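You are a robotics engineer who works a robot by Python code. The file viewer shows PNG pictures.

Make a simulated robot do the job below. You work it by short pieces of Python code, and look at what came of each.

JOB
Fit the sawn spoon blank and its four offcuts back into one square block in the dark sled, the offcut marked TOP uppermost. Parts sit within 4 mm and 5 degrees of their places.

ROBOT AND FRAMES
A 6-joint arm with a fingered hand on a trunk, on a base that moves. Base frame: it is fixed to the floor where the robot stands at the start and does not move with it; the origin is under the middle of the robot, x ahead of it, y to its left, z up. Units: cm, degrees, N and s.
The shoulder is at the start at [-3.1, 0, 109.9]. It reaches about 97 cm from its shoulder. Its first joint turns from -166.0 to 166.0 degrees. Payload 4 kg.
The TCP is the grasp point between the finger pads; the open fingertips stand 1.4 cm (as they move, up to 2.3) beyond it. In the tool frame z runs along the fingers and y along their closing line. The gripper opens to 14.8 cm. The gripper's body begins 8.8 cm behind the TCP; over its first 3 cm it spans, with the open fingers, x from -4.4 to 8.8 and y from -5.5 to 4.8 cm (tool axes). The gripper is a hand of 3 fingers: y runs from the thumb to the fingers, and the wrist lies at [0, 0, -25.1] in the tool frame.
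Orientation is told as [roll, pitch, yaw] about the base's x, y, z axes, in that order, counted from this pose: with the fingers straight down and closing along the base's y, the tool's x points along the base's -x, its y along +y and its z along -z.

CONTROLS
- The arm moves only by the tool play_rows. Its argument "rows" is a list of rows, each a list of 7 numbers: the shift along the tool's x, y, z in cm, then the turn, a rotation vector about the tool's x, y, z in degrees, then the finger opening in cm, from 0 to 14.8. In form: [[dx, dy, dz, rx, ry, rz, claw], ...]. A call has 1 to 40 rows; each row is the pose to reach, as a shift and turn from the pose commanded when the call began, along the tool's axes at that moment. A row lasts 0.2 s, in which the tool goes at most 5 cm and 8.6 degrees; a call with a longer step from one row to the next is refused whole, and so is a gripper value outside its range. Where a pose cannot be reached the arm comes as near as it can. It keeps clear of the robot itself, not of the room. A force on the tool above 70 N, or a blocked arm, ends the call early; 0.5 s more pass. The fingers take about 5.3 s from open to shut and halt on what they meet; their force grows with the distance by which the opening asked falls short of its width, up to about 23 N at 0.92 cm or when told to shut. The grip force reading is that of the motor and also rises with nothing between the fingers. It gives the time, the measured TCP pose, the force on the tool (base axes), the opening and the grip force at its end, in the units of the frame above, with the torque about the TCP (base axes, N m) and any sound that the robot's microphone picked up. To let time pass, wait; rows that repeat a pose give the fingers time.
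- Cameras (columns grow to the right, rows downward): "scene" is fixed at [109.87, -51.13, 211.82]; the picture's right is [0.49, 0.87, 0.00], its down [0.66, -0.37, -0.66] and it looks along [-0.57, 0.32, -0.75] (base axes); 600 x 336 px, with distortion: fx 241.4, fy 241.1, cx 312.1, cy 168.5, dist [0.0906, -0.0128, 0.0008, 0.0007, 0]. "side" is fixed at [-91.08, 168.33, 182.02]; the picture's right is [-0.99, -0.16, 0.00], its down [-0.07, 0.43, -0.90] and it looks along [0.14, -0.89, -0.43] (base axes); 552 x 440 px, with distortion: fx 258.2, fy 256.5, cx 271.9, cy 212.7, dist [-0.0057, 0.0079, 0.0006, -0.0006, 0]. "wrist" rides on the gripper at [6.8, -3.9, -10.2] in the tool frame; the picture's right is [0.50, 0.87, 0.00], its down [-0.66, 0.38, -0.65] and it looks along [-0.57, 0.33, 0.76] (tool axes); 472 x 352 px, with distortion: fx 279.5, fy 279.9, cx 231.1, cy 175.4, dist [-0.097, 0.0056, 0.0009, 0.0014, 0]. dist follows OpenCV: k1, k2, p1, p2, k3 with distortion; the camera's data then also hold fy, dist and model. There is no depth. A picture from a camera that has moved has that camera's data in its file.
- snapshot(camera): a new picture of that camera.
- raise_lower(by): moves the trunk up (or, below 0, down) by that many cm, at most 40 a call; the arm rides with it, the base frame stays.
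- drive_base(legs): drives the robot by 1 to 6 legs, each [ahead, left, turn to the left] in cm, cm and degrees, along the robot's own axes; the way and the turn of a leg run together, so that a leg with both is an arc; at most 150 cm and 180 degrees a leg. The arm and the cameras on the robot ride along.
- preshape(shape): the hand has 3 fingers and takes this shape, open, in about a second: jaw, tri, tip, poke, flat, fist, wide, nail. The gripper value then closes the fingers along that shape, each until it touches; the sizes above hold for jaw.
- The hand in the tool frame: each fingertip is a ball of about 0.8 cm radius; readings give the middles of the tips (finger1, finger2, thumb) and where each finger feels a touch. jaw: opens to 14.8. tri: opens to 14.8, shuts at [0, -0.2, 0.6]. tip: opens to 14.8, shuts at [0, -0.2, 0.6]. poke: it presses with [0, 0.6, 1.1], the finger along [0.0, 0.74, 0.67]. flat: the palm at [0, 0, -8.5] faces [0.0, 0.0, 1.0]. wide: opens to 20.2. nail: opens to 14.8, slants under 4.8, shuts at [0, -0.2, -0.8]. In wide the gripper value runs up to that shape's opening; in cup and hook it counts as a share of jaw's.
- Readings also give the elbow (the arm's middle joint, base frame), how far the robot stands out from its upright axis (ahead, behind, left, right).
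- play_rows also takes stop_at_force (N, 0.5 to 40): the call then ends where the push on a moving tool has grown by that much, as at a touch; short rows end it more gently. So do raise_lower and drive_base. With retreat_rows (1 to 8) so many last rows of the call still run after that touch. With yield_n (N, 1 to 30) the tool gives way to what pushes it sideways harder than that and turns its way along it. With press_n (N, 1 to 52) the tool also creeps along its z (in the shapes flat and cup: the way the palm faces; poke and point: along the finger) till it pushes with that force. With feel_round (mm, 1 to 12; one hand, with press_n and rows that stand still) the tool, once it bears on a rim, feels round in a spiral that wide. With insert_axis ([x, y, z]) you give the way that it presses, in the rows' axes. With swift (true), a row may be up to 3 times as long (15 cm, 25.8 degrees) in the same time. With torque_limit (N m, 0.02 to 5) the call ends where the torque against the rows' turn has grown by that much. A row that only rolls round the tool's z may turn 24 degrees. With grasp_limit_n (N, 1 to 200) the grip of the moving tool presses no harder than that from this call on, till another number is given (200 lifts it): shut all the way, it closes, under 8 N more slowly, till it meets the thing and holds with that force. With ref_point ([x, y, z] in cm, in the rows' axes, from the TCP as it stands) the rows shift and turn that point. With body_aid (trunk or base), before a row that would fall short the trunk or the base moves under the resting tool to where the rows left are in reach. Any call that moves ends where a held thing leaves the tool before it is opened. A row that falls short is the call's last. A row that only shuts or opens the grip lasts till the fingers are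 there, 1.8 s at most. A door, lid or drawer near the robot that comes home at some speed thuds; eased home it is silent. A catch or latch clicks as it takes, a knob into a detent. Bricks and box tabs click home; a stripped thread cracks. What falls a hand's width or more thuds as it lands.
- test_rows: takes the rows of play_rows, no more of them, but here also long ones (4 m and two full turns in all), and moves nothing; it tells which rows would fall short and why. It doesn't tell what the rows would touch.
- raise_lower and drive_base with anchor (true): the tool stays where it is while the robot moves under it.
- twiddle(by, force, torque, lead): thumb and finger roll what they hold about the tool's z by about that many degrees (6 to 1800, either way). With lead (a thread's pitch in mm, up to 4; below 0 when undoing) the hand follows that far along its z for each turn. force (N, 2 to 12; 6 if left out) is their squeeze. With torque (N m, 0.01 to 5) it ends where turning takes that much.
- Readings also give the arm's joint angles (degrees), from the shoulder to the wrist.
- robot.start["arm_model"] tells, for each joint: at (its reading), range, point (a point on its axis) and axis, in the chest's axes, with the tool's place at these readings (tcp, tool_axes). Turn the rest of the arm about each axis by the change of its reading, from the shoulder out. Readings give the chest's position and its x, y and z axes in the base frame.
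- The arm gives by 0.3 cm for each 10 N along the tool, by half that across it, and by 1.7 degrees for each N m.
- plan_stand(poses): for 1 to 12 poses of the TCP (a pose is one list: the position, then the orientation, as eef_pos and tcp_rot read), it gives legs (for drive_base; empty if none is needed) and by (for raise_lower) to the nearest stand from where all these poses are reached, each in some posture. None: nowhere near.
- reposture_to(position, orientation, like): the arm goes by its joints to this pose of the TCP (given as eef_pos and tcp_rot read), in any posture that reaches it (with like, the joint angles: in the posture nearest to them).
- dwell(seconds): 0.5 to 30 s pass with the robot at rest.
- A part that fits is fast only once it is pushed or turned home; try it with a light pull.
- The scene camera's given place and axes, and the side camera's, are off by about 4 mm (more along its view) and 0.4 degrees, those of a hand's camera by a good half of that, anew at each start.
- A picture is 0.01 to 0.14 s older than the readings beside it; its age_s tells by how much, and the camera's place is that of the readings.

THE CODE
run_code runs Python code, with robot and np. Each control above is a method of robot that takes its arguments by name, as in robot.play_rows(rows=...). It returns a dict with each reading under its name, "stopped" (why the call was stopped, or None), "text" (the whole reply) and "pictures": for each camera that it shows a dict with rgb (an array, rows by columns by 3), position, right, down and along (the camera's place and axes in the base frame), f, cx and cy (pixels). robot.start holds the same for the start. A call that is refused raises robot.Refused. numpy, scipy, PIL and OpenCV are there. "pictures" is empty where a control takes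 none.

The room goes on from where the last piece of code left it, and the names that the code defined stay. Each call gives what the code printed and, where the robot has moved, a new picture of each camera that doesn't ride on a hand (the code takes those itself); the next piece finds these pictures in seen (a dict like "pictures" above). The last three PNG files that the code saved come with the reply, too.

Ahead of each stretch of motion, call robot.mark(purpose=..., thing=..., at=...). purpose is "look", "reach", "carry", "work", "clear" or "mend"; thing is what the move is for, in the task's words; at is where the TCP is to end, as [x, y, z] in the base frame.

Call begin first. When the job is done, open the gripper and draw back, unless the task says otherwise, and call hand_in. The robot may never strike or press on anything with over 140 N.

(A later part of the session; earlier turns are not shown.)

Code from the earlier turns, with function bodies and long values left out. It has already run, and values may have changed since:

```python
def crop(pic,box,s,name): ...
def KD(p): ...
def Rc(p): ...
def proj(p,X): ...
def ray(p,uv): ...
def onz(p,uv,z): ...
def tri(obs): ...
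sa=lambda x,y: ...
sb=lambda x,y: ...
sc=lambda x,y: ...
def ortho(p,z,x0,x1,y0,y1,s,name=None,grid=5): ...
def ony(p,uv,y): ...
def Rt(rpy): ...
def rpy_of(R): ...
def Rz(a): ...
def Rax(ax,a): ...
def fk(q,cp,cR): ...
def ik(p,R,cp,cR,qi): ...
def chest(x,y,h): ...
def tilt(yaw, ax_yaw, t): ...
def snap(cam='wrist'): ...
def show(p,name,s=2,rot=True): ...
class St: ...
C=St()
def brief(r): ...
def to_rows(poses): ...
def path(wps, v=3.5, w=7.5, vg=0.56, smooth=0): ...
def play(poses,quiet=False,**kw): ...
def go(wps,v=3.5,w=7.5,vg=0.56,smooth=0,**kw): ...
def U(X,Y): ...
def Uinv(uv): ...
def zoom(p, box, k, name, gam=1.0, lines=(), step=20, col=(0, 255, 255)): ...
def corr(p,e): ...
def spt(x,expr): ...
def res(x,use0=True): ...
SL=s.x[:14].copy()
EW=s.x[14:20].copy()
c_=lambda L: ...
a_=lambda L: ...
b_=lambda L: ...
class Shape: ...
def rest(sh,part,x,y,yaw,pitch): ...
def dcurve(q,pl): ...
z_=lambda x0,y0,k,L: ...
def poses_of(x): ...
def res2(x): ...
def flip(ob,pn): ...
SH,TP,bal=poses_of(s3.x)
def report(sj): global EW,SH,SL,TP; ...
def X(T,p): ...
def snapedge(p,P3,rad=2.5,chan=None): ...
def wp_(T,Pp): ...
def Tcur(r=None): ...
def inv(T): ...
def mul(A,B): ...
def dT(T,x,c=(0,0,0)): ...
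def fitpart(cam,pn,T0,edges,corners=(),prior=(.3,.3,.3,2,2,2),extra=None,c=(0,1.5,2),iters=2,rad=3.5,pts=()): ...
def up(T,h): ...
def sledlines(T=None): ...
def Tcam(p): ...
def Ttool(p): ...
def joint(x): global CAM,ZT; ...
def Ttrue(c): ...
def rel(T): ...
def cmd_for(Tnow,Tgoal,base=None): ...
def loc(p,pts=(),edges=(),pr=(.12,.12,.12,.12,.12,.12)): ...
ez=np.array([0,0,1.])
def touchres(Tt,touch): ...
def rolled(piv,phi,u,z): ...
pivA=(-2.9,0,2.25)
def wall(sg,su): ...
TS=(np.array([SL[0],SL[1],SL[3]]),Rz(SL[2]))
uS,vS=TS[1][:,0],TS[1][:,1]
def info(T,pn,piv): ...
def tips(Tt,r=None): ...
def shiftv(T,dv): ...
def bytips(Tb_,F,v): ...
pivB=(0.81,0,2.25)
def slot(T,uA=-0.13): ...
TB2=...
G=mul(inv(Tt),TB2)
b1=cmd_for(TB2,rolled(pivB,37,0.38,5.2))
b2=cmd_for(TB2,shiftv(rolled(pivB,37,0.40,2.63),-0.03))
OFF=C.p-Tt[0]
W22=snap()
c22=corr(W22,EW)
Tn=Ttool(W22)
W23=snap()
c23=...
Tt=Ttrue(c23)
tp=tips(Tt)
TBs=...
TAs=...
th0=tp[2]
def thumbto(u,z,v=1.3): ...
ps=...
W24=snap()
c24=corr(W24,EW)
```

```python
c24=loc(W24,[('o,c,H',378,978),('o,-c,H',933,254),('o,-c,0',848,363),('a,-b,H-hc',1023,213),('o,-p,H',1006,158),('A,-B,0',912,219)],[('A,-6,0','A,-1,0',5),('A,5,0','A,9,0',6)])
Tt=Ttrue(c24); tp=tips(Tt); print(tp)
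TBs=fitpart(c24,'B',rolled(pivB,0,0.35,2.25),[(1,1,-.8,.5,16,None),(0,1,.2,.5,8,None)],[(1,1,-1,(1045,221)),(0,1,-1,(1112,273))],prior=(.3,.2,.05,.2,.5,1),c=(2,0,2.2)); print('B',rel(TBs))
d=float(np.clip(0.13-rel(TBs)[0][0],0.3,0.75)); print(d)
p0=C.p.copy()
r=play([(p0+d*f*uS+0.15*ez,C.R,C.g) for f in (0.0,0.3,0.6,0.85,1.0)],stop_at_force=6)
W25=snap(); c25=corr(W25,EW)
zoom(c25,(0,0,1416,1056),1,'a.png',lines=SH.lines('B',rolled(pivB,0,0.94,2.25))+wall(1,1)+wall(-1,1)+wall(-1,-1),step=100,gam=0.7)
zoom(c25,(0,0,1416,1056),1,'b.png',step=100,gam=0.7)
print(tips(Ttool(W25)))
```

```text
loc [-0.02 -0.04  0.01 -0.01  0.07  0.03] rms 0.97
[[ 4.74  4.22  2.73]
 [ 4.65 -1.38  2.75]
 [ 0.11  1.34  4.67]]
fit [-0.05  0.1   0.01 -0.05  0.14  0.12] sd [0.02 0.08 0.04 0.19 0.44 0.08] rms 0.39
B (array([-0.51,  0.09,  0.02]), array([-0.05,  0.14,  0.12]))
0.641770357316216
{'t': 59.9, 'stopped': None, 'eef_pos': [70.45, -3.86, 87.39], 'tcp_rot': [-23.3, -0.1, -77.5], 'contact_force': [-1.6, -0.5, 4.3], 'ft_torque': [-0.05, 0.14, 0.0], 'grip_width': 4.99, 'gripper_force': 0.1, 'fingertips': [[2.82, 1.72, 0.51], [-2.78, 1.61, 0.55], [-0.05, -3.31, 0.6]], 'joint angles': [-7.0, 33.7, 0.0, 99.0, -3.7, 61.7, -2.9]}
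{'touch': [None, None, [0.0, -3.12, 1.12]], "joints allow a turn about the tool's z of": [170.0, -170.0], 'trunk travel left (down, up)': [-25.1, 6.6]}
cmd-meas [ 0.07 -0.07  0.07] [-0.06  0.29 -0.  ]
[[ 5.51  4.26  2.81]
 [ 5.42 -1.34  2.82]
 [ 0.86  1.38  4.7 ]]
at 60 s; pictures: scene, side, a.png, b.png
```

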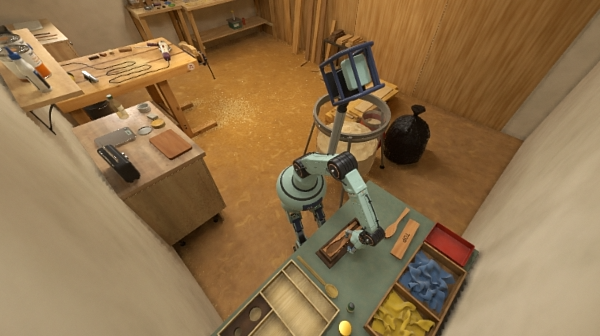

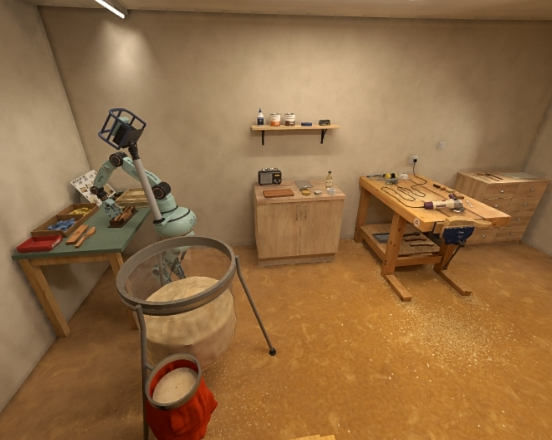

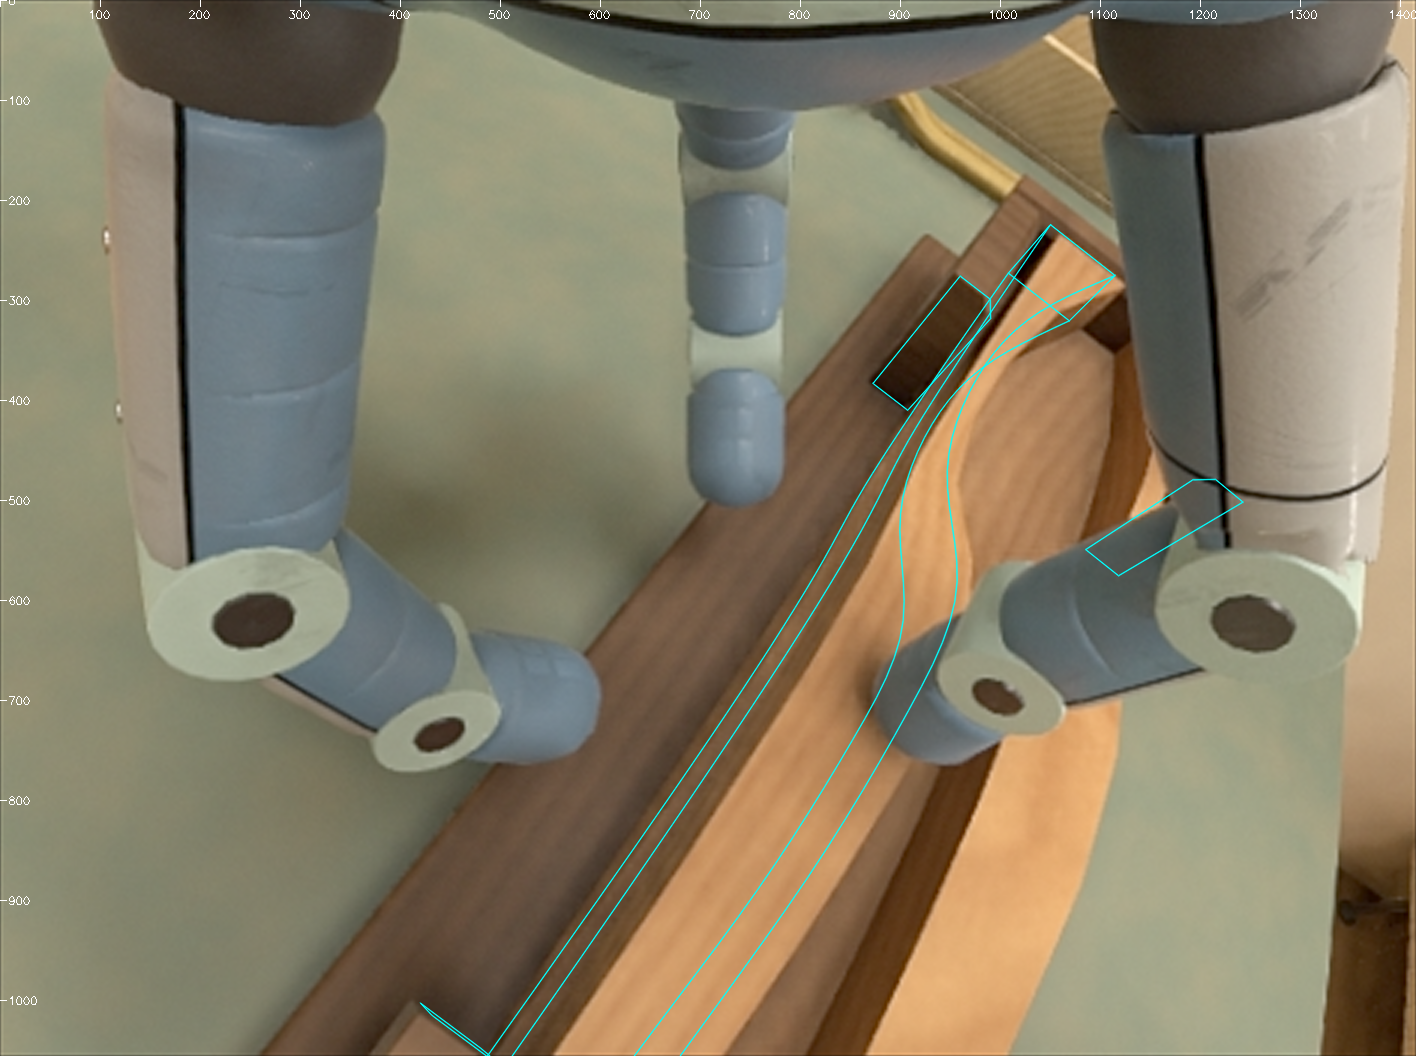

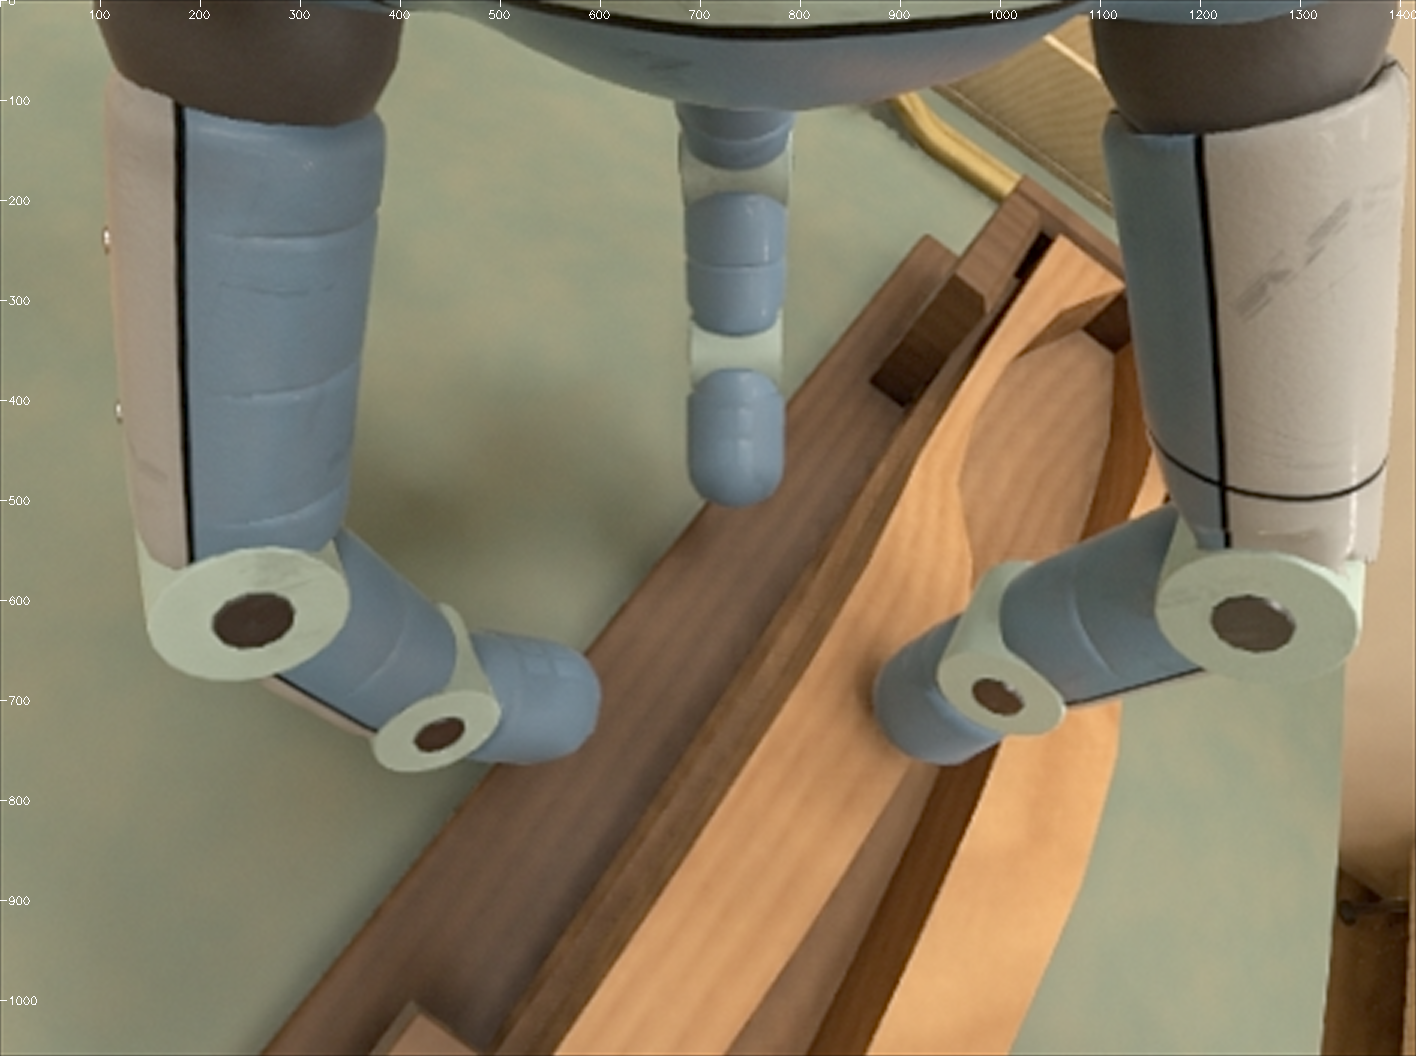

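```python
c25=loc(W25,[('o,c,H',414,1001),('o,-c,H',955,273),('o,-c,0',869,380),('a,-b,H-hc',1041,229),('o,-p,H',1025,174),('A,-B,0',929,232)],[('A,-6,0','A,-1,0',5),('A,5,0','A,8,0',6)])
Tt=Ttrue(c25); tp=tips(Tt); print(tp)
TBs=fitpart(c25,'B',rolled(pivB,0,0.5,2.25),[(1,1,-.8,.45,16,None),(0,1,.22,.45,8,None)],[(1,1,-1,(1059,234)),(0,1,-1,(1127,286))],prior=(.3,.2,.05,.2,.5,1),c=(2,0,2.2)); print('B',rel(TBs))
TAs=fitpart(c25,'A',TAs,[(1,1,.15,.38,8,None),(0,1,.1,.35,8,None)],[],prior=(.2,.05,.03,.1,.3,.3),c=(-2,0,2.2)); print('A',rel(TAs))
uc=float((rel(TBs)[0][0]+rel(TAs)[0][0])/2); print('gap centre',uc)
th0=tp[2]+np.array([0.03,0,-0.13])
ps=[thumbto(0.6,5.05),thumbto(uc,4.9),thumbto(uc,4.5),thumbto(uc+0.04,4.15),thumbto(uc+0.1,3.85),thumbto(0.05,3.75),thumbto(0.22,3.75)]
robot.mark(purpose='work',thing='far side offcut',at=ps[-1][0].tolist())
r=play(ps,stop_at_force=10)
W26=snap(); c26=corr(W26,EW)
zoom(c26,(0,0,1416,1056),1,'a.png',lines=SH.lines('B',rolled(pivB,0,0.94,2.25))+wall(1,1)+wall(-1,1)+wall(-1,-1),step=100,gam=0.7)
zoom(c26,(0,0,1416,1056),1,'b.png',step=100,gam=0.7)
print(tips(Ttool(W26)))
```

```text
loc [-0.16 -0.11 -0.04  0.06 -0.13  0.12] rms 0.83
[[ 5.34  4.28  2.84]
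 [ 5.27 -1.32  2.84]
 [ 0.7   1.38  4.73]]
fit [-0.1   0.14  0.02 -0.05  0.11  0.34] sd [0.02 0.08 0.04 0.19 0.44 0.08] rms 0.44
B (array([-0.42,  0.13,  0.03]), array([-0.05,  0.11,  0.34]))
fit [-0.05  0.01  0.01  0.01  0.11  0.12] sd [0.03 0.05 0.03 0.1  0.29 0.25] rms 0.38
A (array([-0.11,  0.04, -0.  ]), array([0.02, 0.21, 0.2 ]))
gap centre -0.26406450351185384
{'t': 61.6, 'stopped': "stopped in row 6: the force on the tool changed by as much as was asked; the commanded pose now lies on the row's line, as far along as the tool got", 'eef_pos': [69.76, -4.35, 87.21], 'tcp_rot': [-23.5, -0.2, -77.7], 'contact_force': [-0.4, 0.2, 4.3], 'ft_torque': [-0.03, 0.12, 0.04], 'grip_width': 4.92, 'gripper_force': 0.1, 'fingertips': [[2.82, 1.72, 0.51], [-2.78, 1.61, 0.55], [0.04, -3.29, 0.57]], 'joint angles': [-6.8, 33.0, 0.0, 100.7, -3.8, 60.9, -3.0]}
{'touch': [None, None, [-0.05, -2.97, 1.09]], "joints allow a turn about the tool's z of": [170.0, -170.0], 'trunk travel left (down, up)': [-25.1, 6.6], 'stopped in row 6': "the force on the tool changed by as much as was asked; the commanded pose now lies on the row's line, as far along as the tool got"}
cmd-meas [0. 0. 0.] [0. 0. 0.]
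[[ 4.57  4.09  2.67]
 [ 4.47 -1.51  2.69]
 [-0.04  1.3   4.61]]
at 62 s; pictures: scene, side, a.png, b.png
```

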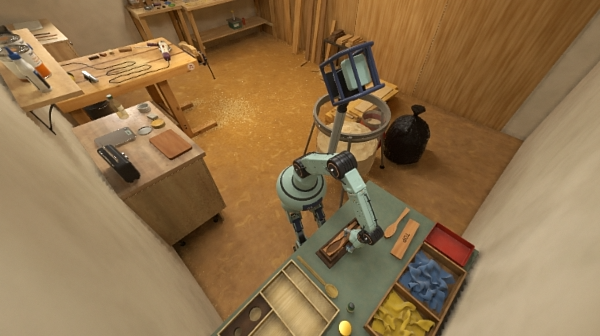

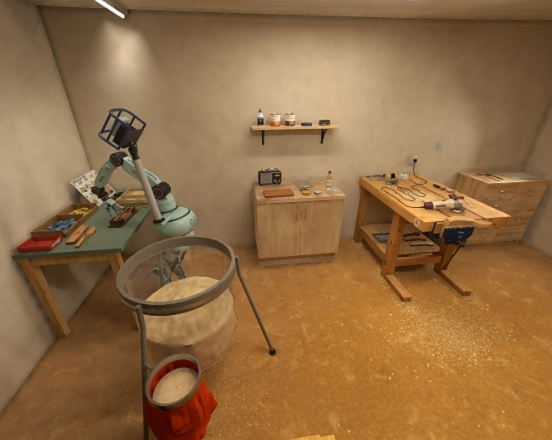

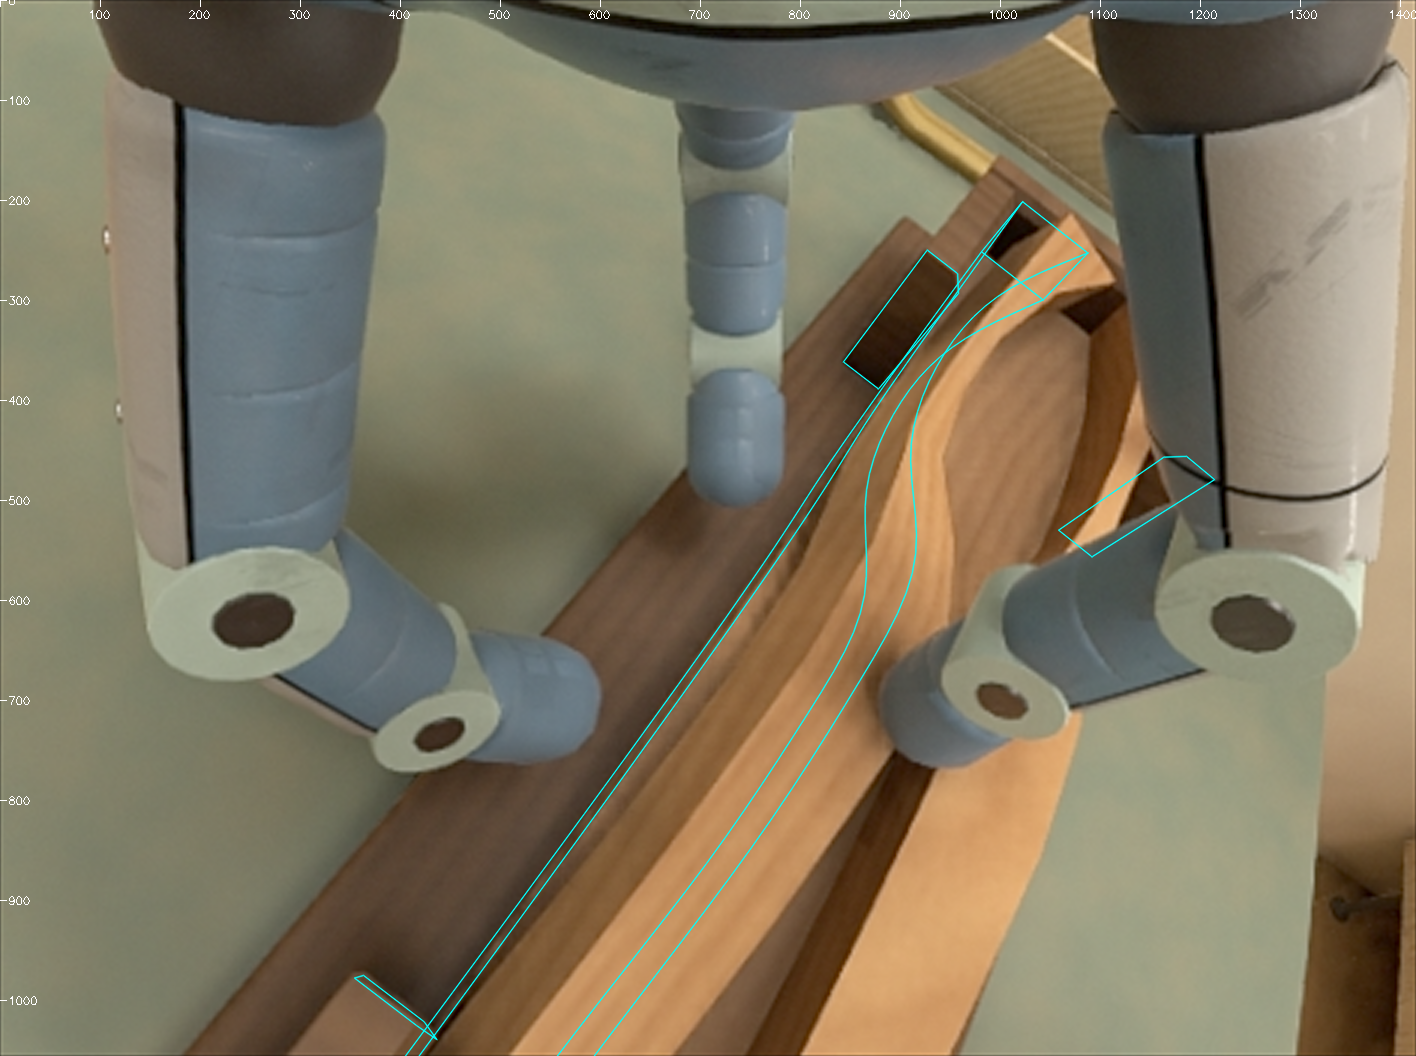

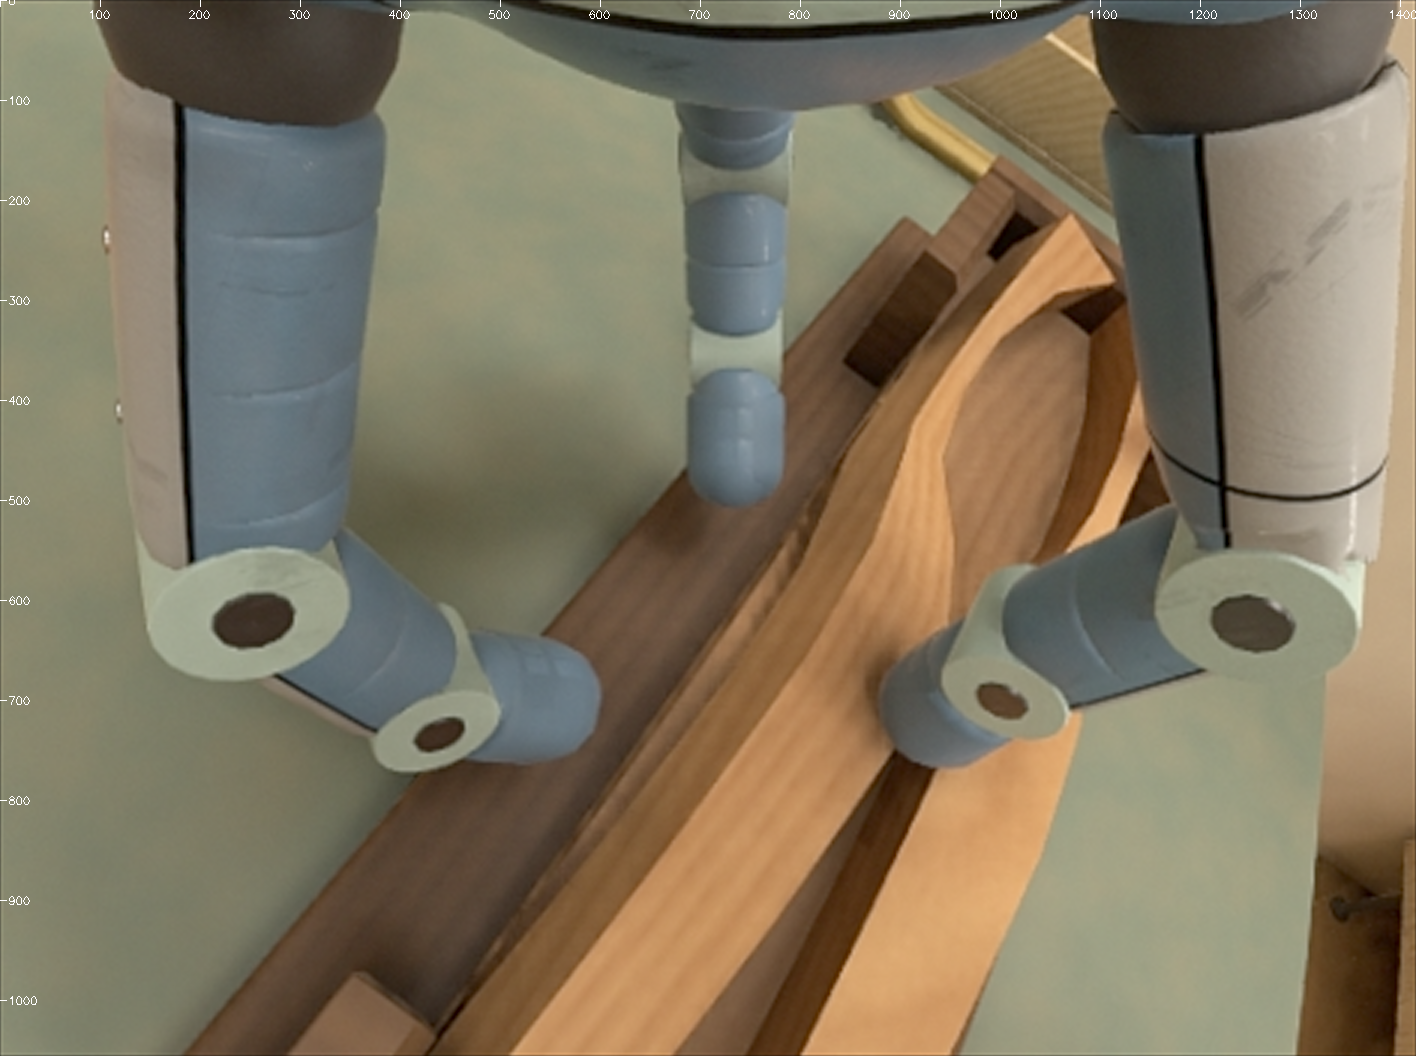

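```python
Tn=Ttool(W26); C.p=(Tn[0]+Tcur()[0])/2-0.13*ez; C.R=tilt(SL[2]-90+0.15,SL[2],23.3)
def thumbpose(u,v,z,th):
    R=tilt(SL[2]-90,SL[2],th); return (X(TS,(u,v,z))-R@np.array([0,-3.3,0.6]),R,C.g)
ps=[thumbpose(-0.05,1.3,5.0,23),thumbpose(-0.1,0.8,5.5,21),thumbpose(-0.15,-1.2,5.5,17),thumbpose(-0.15,-2.8,5.0,14),thumbpose(-0.15,-2.9,4.1,13),thumbpose(-0.15,-2.9,3.1,13)]
robot.mark(purpose='mend',thing='far side offcut',at=ps[-1][0].tolist())
r=play(ps,stop_at_force=9)
W27=snap(); c27=corr(W27,EW)
zoom(c27,(0,0,1416,1056),1,'a.png',lines=SH.lines('B',rolled(pivB,0,0.94,2.25))+wall(1,1)+wall(-1,1)+wall(-1,-1),step=100,gam=0.7)
zoom(c27,(0,0,1416,1056),1,'b.png',step=100,gam=0.7)
print(tips(Ttool(W27)))
```

```text
{'t': 64.8, 'stopped': None, 'eef_pos': [70.5, -8.35, 86.35], 'tcp_rot': [-13.0, 0.1, -77.6], 'contact_force': [-0.4, 0.8, 0.1], 'ft_torque': [0.02, -0.02, 0.01], 'grip_width': 5.0, 'gripper_force': 0.0, 'fingertips': [[2.82, 1.72, 0.51], [-2.78, 1.61, 0.55], [0.01, -3.33, 0.56]], 'joint angles': [-1.3, 28.4, 0.0, 109.1, -3.7, 46.6, -8.4]}
{"joints allow a turn about the tool's z of": [180.0, -160.0], 'trunk travel left (down, up)': [-25.1, 6.6]}
cmd-meas [-0.07  0.03  0.  ] [-0.1  -0.02 -0.16]
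[[ 4.56 -0.1   2.2 ]
 [ 4.45 -5.7   2.17]
 [-0.36 -2.92  3.29]]
at 65 s; pictures: scene, side, a.png, b.png
```

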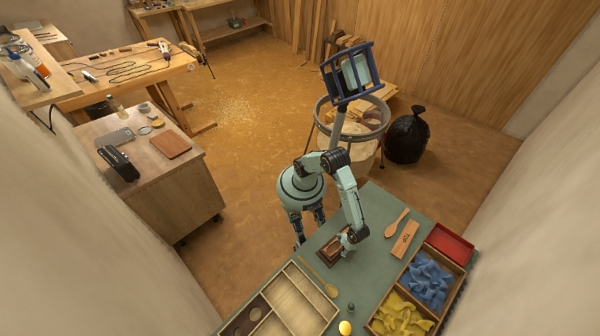

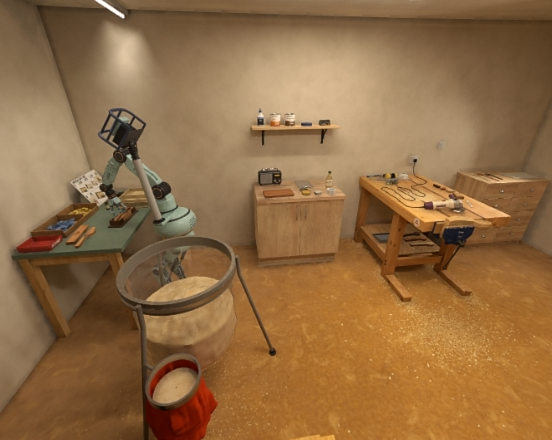

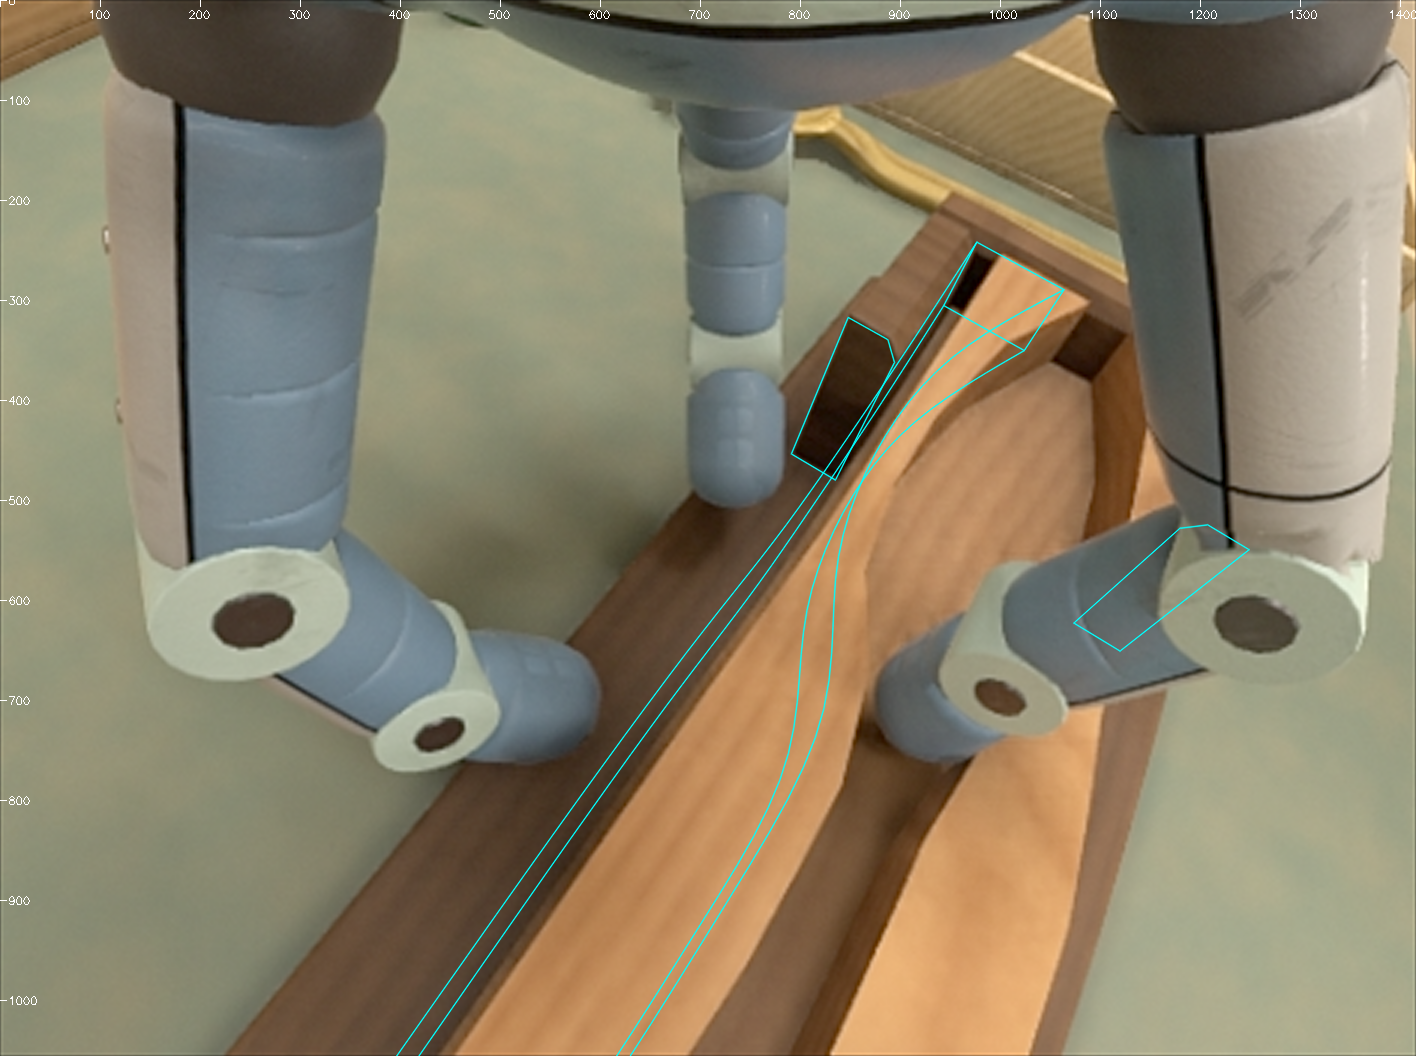

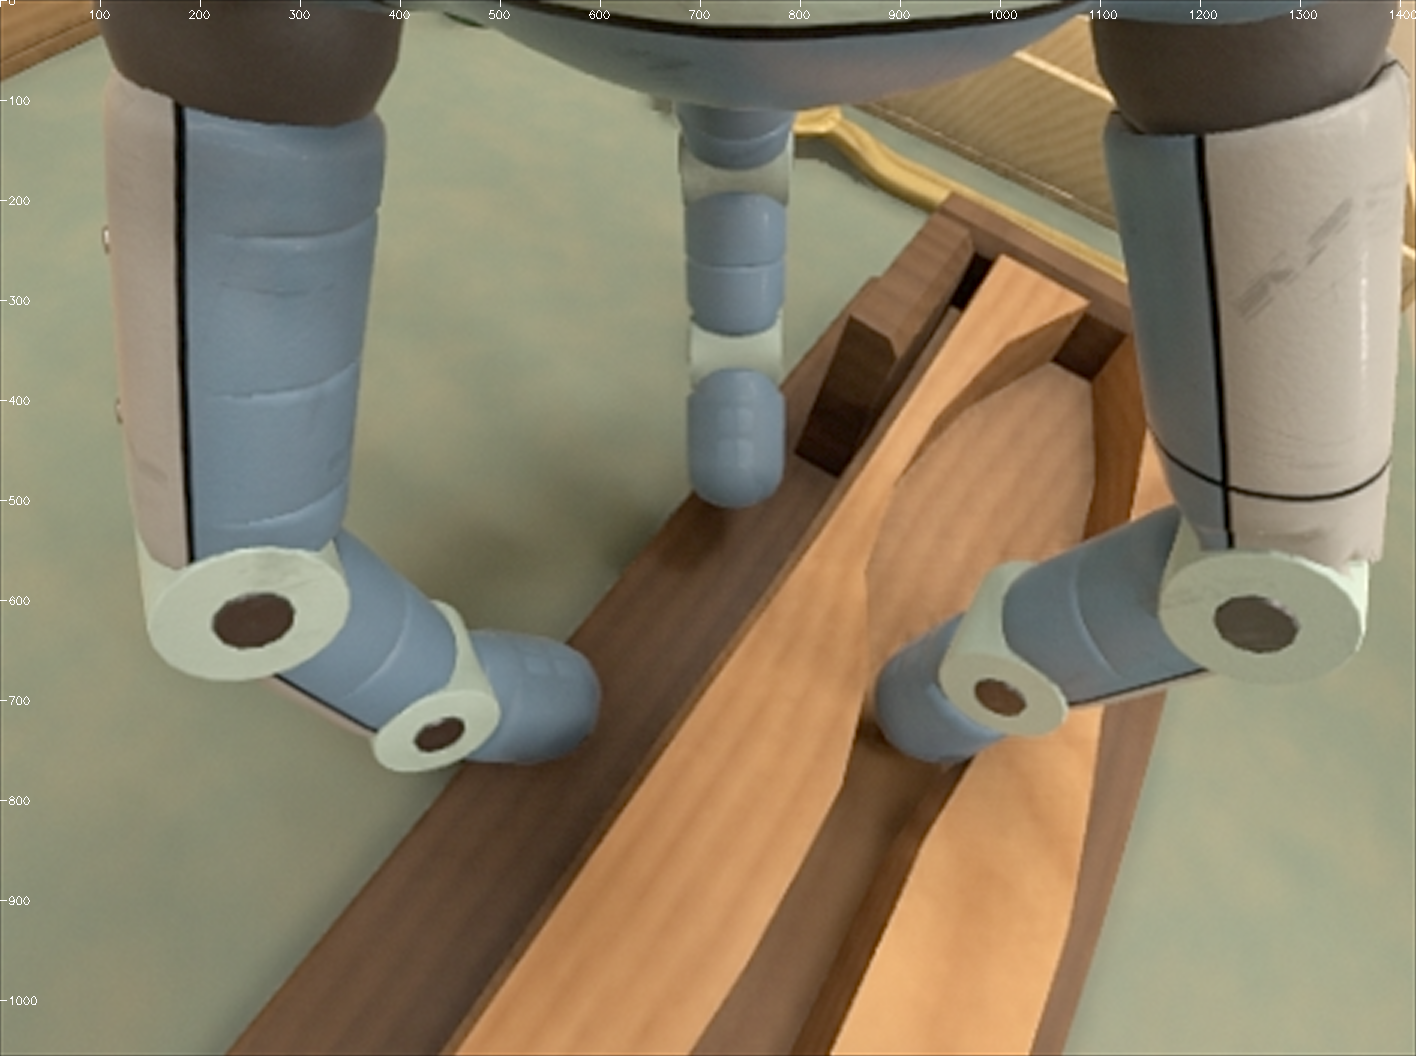

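```python
c27=loc(W27,[('o,-c,H',851,315),('o,-c,0',793,452),('a,-b,H-hc',977,250),('o,-p,H',951,190),('A,-B,0',871,273)],[('A,-6,0','A,-3,0',5),('A,2,0','A,7,0',6),('-A,1,0','-A,2.5,0',4)])
tp=tips(Ttrue(c27)); print(tp)
d=0.76-tp[2,0]; p0=C.p.copy()
robot.mark(purpose='work',thing='far side offcut',at=(p0+d*uS-0.25*ez).tolist())
r=play([(p0+d*f*uS-0.25*ez,C.R,C.g) for f in (0.25,0.5,0.7,0.87,1.0)],stop_at_force=5)
W28=snap(); c28=corr(W28,EW)
zoom(c28,(0,0,1416,1056),1,'a.png',lines=SH.lines('B',rolled(pivB,0,0.94,2.25))+wall(-1,1)+wall(-1,-1),step=100,gam=0.7)
zoom(c28,(0,0,1416,1056),1,'b.png',step=100,gam=0.7)
print(tips(Ttool(W28)))
```

```text
loc [ 0.06 -0.02  0.03  0.01  0.01 -0.05] rms 0.47
[[ 4.61 -0.07  2.15]
 [ 4.5  -5.67  2.13]
 [-0.31 -2.89  3.24]]
{'t': 66.3, 'stopped': None, 'eef_pos': [71.41, -8.11, 86.25], 'tcp_rot': [-13.0, 0.1, -77.6], 'contact_force': [-1.5, -0.2, 0.6], 'ft_torque': [0.04, 0.03, 0.02], 'grip_width': 5.08, 'gripper_force': 0.0, 'fingertips': [[2.82, 1.72, 0.51], [-2.78, 1.61, 0.55], [-0.06, -3.49, 0.58]], 'joint angles': [-1.6, 29.7, 0.0, 106.8, -3.6, 47.5, -8.2]}
{'touch': [None, None, [0.14, -2.88, 0.45]], "joints allow a turn about the tool's z of": [180.0, -160.0], 'trunk travel left (down, up)': [-25.1, 6.6]}
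cmd-meas [ 0.07  0.02 -0.15] [-0.1  -0.02 -0.16]
[[ 5.57  0.05  1.96]
 [ 5.47 -5.55  1.95]
 [ 0.49 -2.84  3.07]]
at 66 s; pictures: scene, side, a.png, b.png
```

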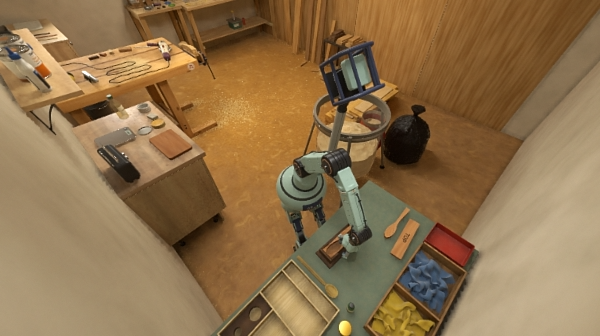

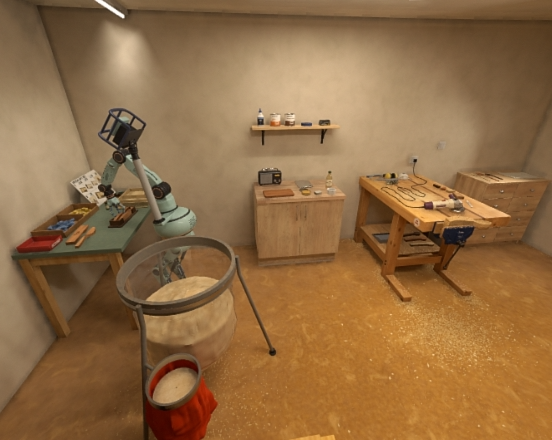

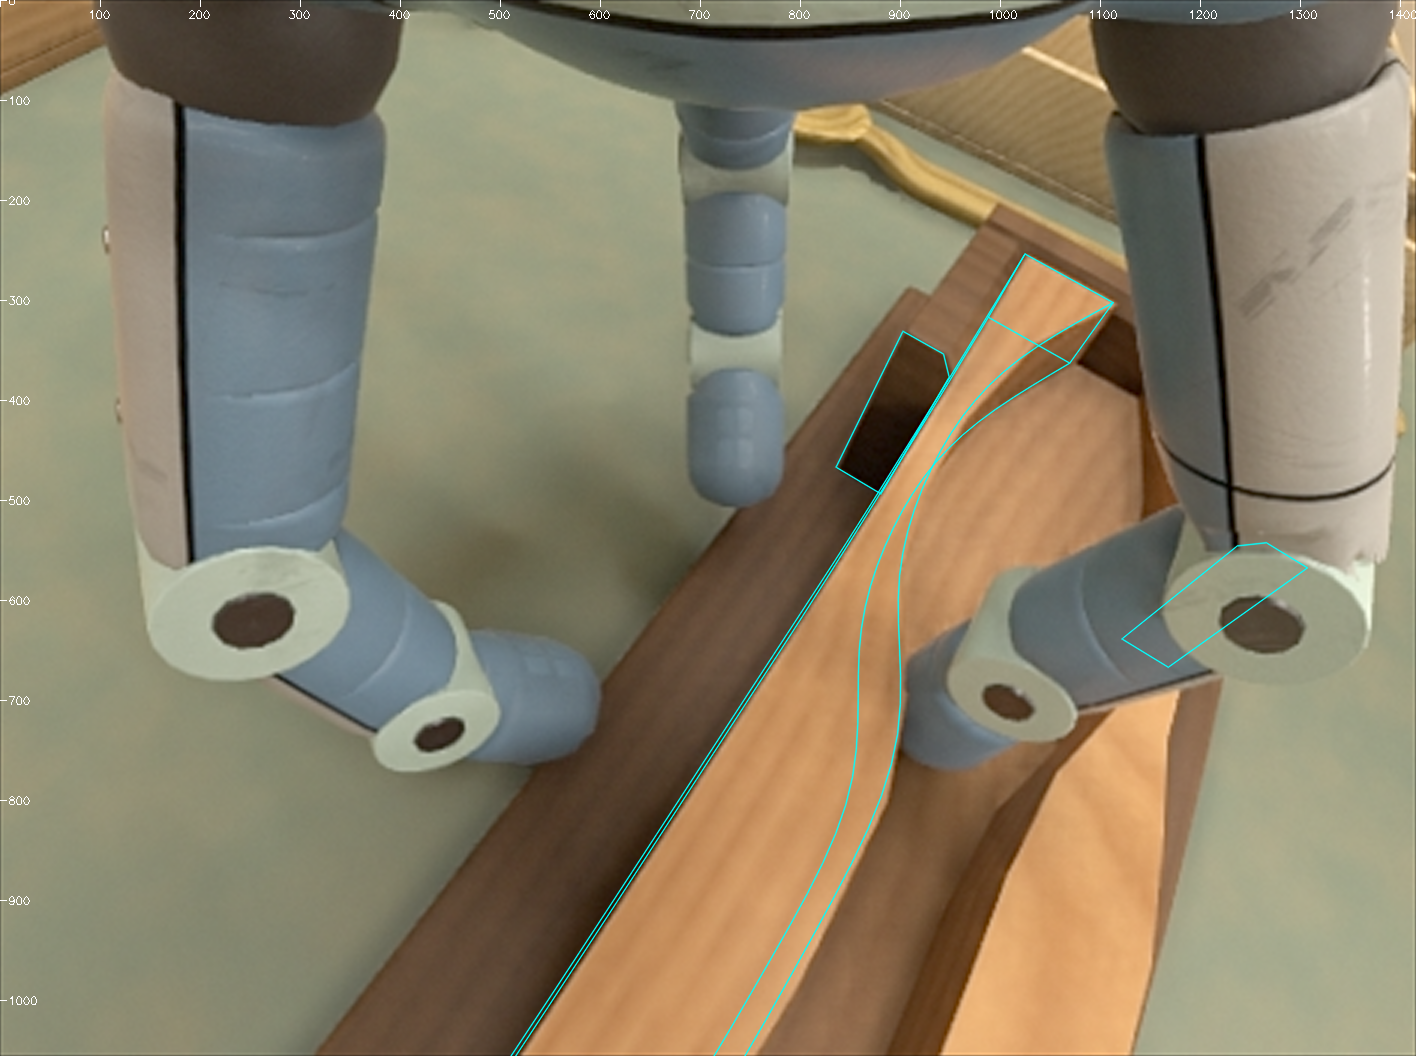

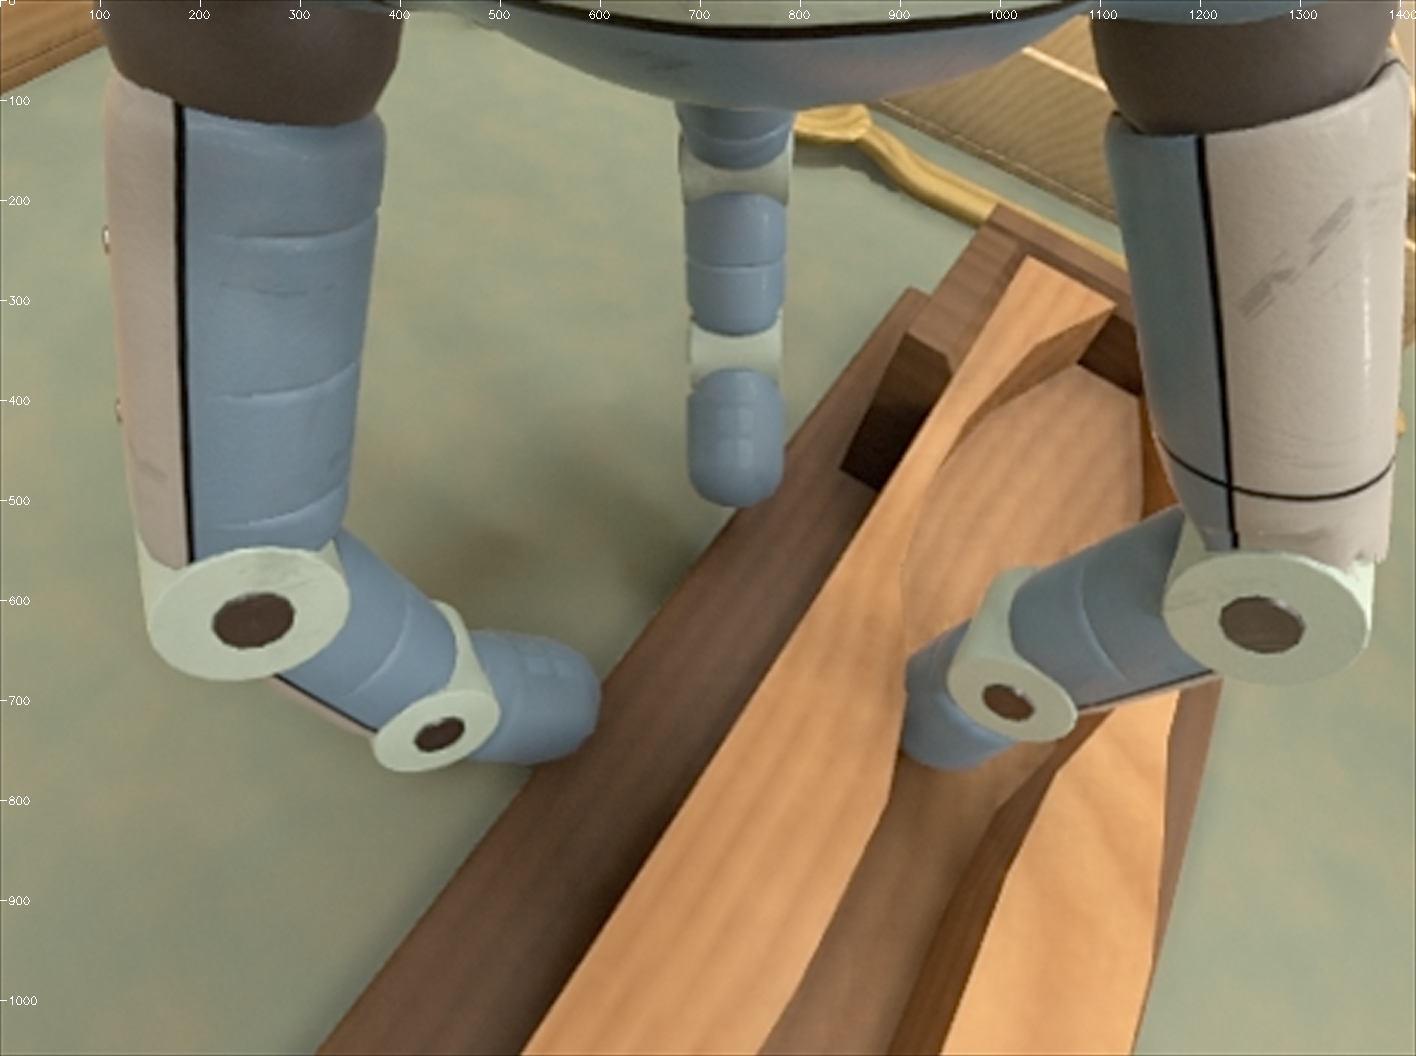

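```python
p0=C.p.copy()
robot.mark(purpose='clear',thing='far side offcut',at=X(TS,(0.5,11,8.5)).tolist())
ps=[(p0-0.55*uS+0.15*ez-0.1*vS,C.R,C.g),(p0-0.65*uS+1.5*ez-0.1*vS,C.R,C.g),(p0-0.7*uS+3.8*ez,C.R,C.g)]
C.p=ps[-1][0]; ps+=path([(X(TS,(2,2,8.3)),tilt(SL[2]-89,SL[2],8),5.2),(X(TS,(0.5,11,8.5)),tilt(SL[2]-88,SL[2],2),5.4)],v=3,smooth=1); C.p=p0
r=play(ps,quiet=True)
W29=snap(); c29=corr(W29,EW)
zoom(c29,(0,0,1416,1056),1,'a.png',step=100,gam=0.7)
gS=X(TP['sp'],[0.55,1.0,4.12]); RS=Rt([0,0,-90+17.3]); print(gS)
robot.mark(purpose='reach',thing='spoon blank',at=gS.tolist())
r=go([(gS+4*ez+0.3*RS[:,1],RS,5.5)],v=3)
W30=snap(); c30=corr(W30,EW)
zoom(c30,(0,0,1416,1056),1,'b.png',lines=SH.lines('sp',TP['sp'])+SH.lines('top',TP['top']),step=100)
zoom(c30,(900,250,1080,410),5,'c.png',step=10)
```

```text
cmd-meas [ 0.05 -0.08  0.13] [0.21 0.26 0.04]
[72.61 28.92 85.26]
{'t': 70.7, 'stopped': None, 'eef_pos': [72.75, 29.06, 89.24], 'tcp_rot': [0.0, -0.5, -72.7], 'contact_force': [0.3, 0.5, 0.2], 'ft_torque': [-0.04, 0.03, 0.01], 'grip_width': 5.52, 'gripper_force': 0.0, 'fingertips': [[3.06, 1.79, 0.58], [-3.15, 1.77, 0.64], [0.0, -3.62, 0.59]], 'joint angles': [-40.6, 38.8, 0.0, 84.2, -7.9, 50.9, 28.1]}
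{"joints allow a turn about the tool's z of": [140.0, -200.0], 'trunk travel left (down, up)': [-25.1, 6.6]}
cmd-meas [ 0.15 -0.06  0.02] [0.48 0.15 0.  ]
at 71 s; pictures: scene, side, a.png, b.png, c.png
```

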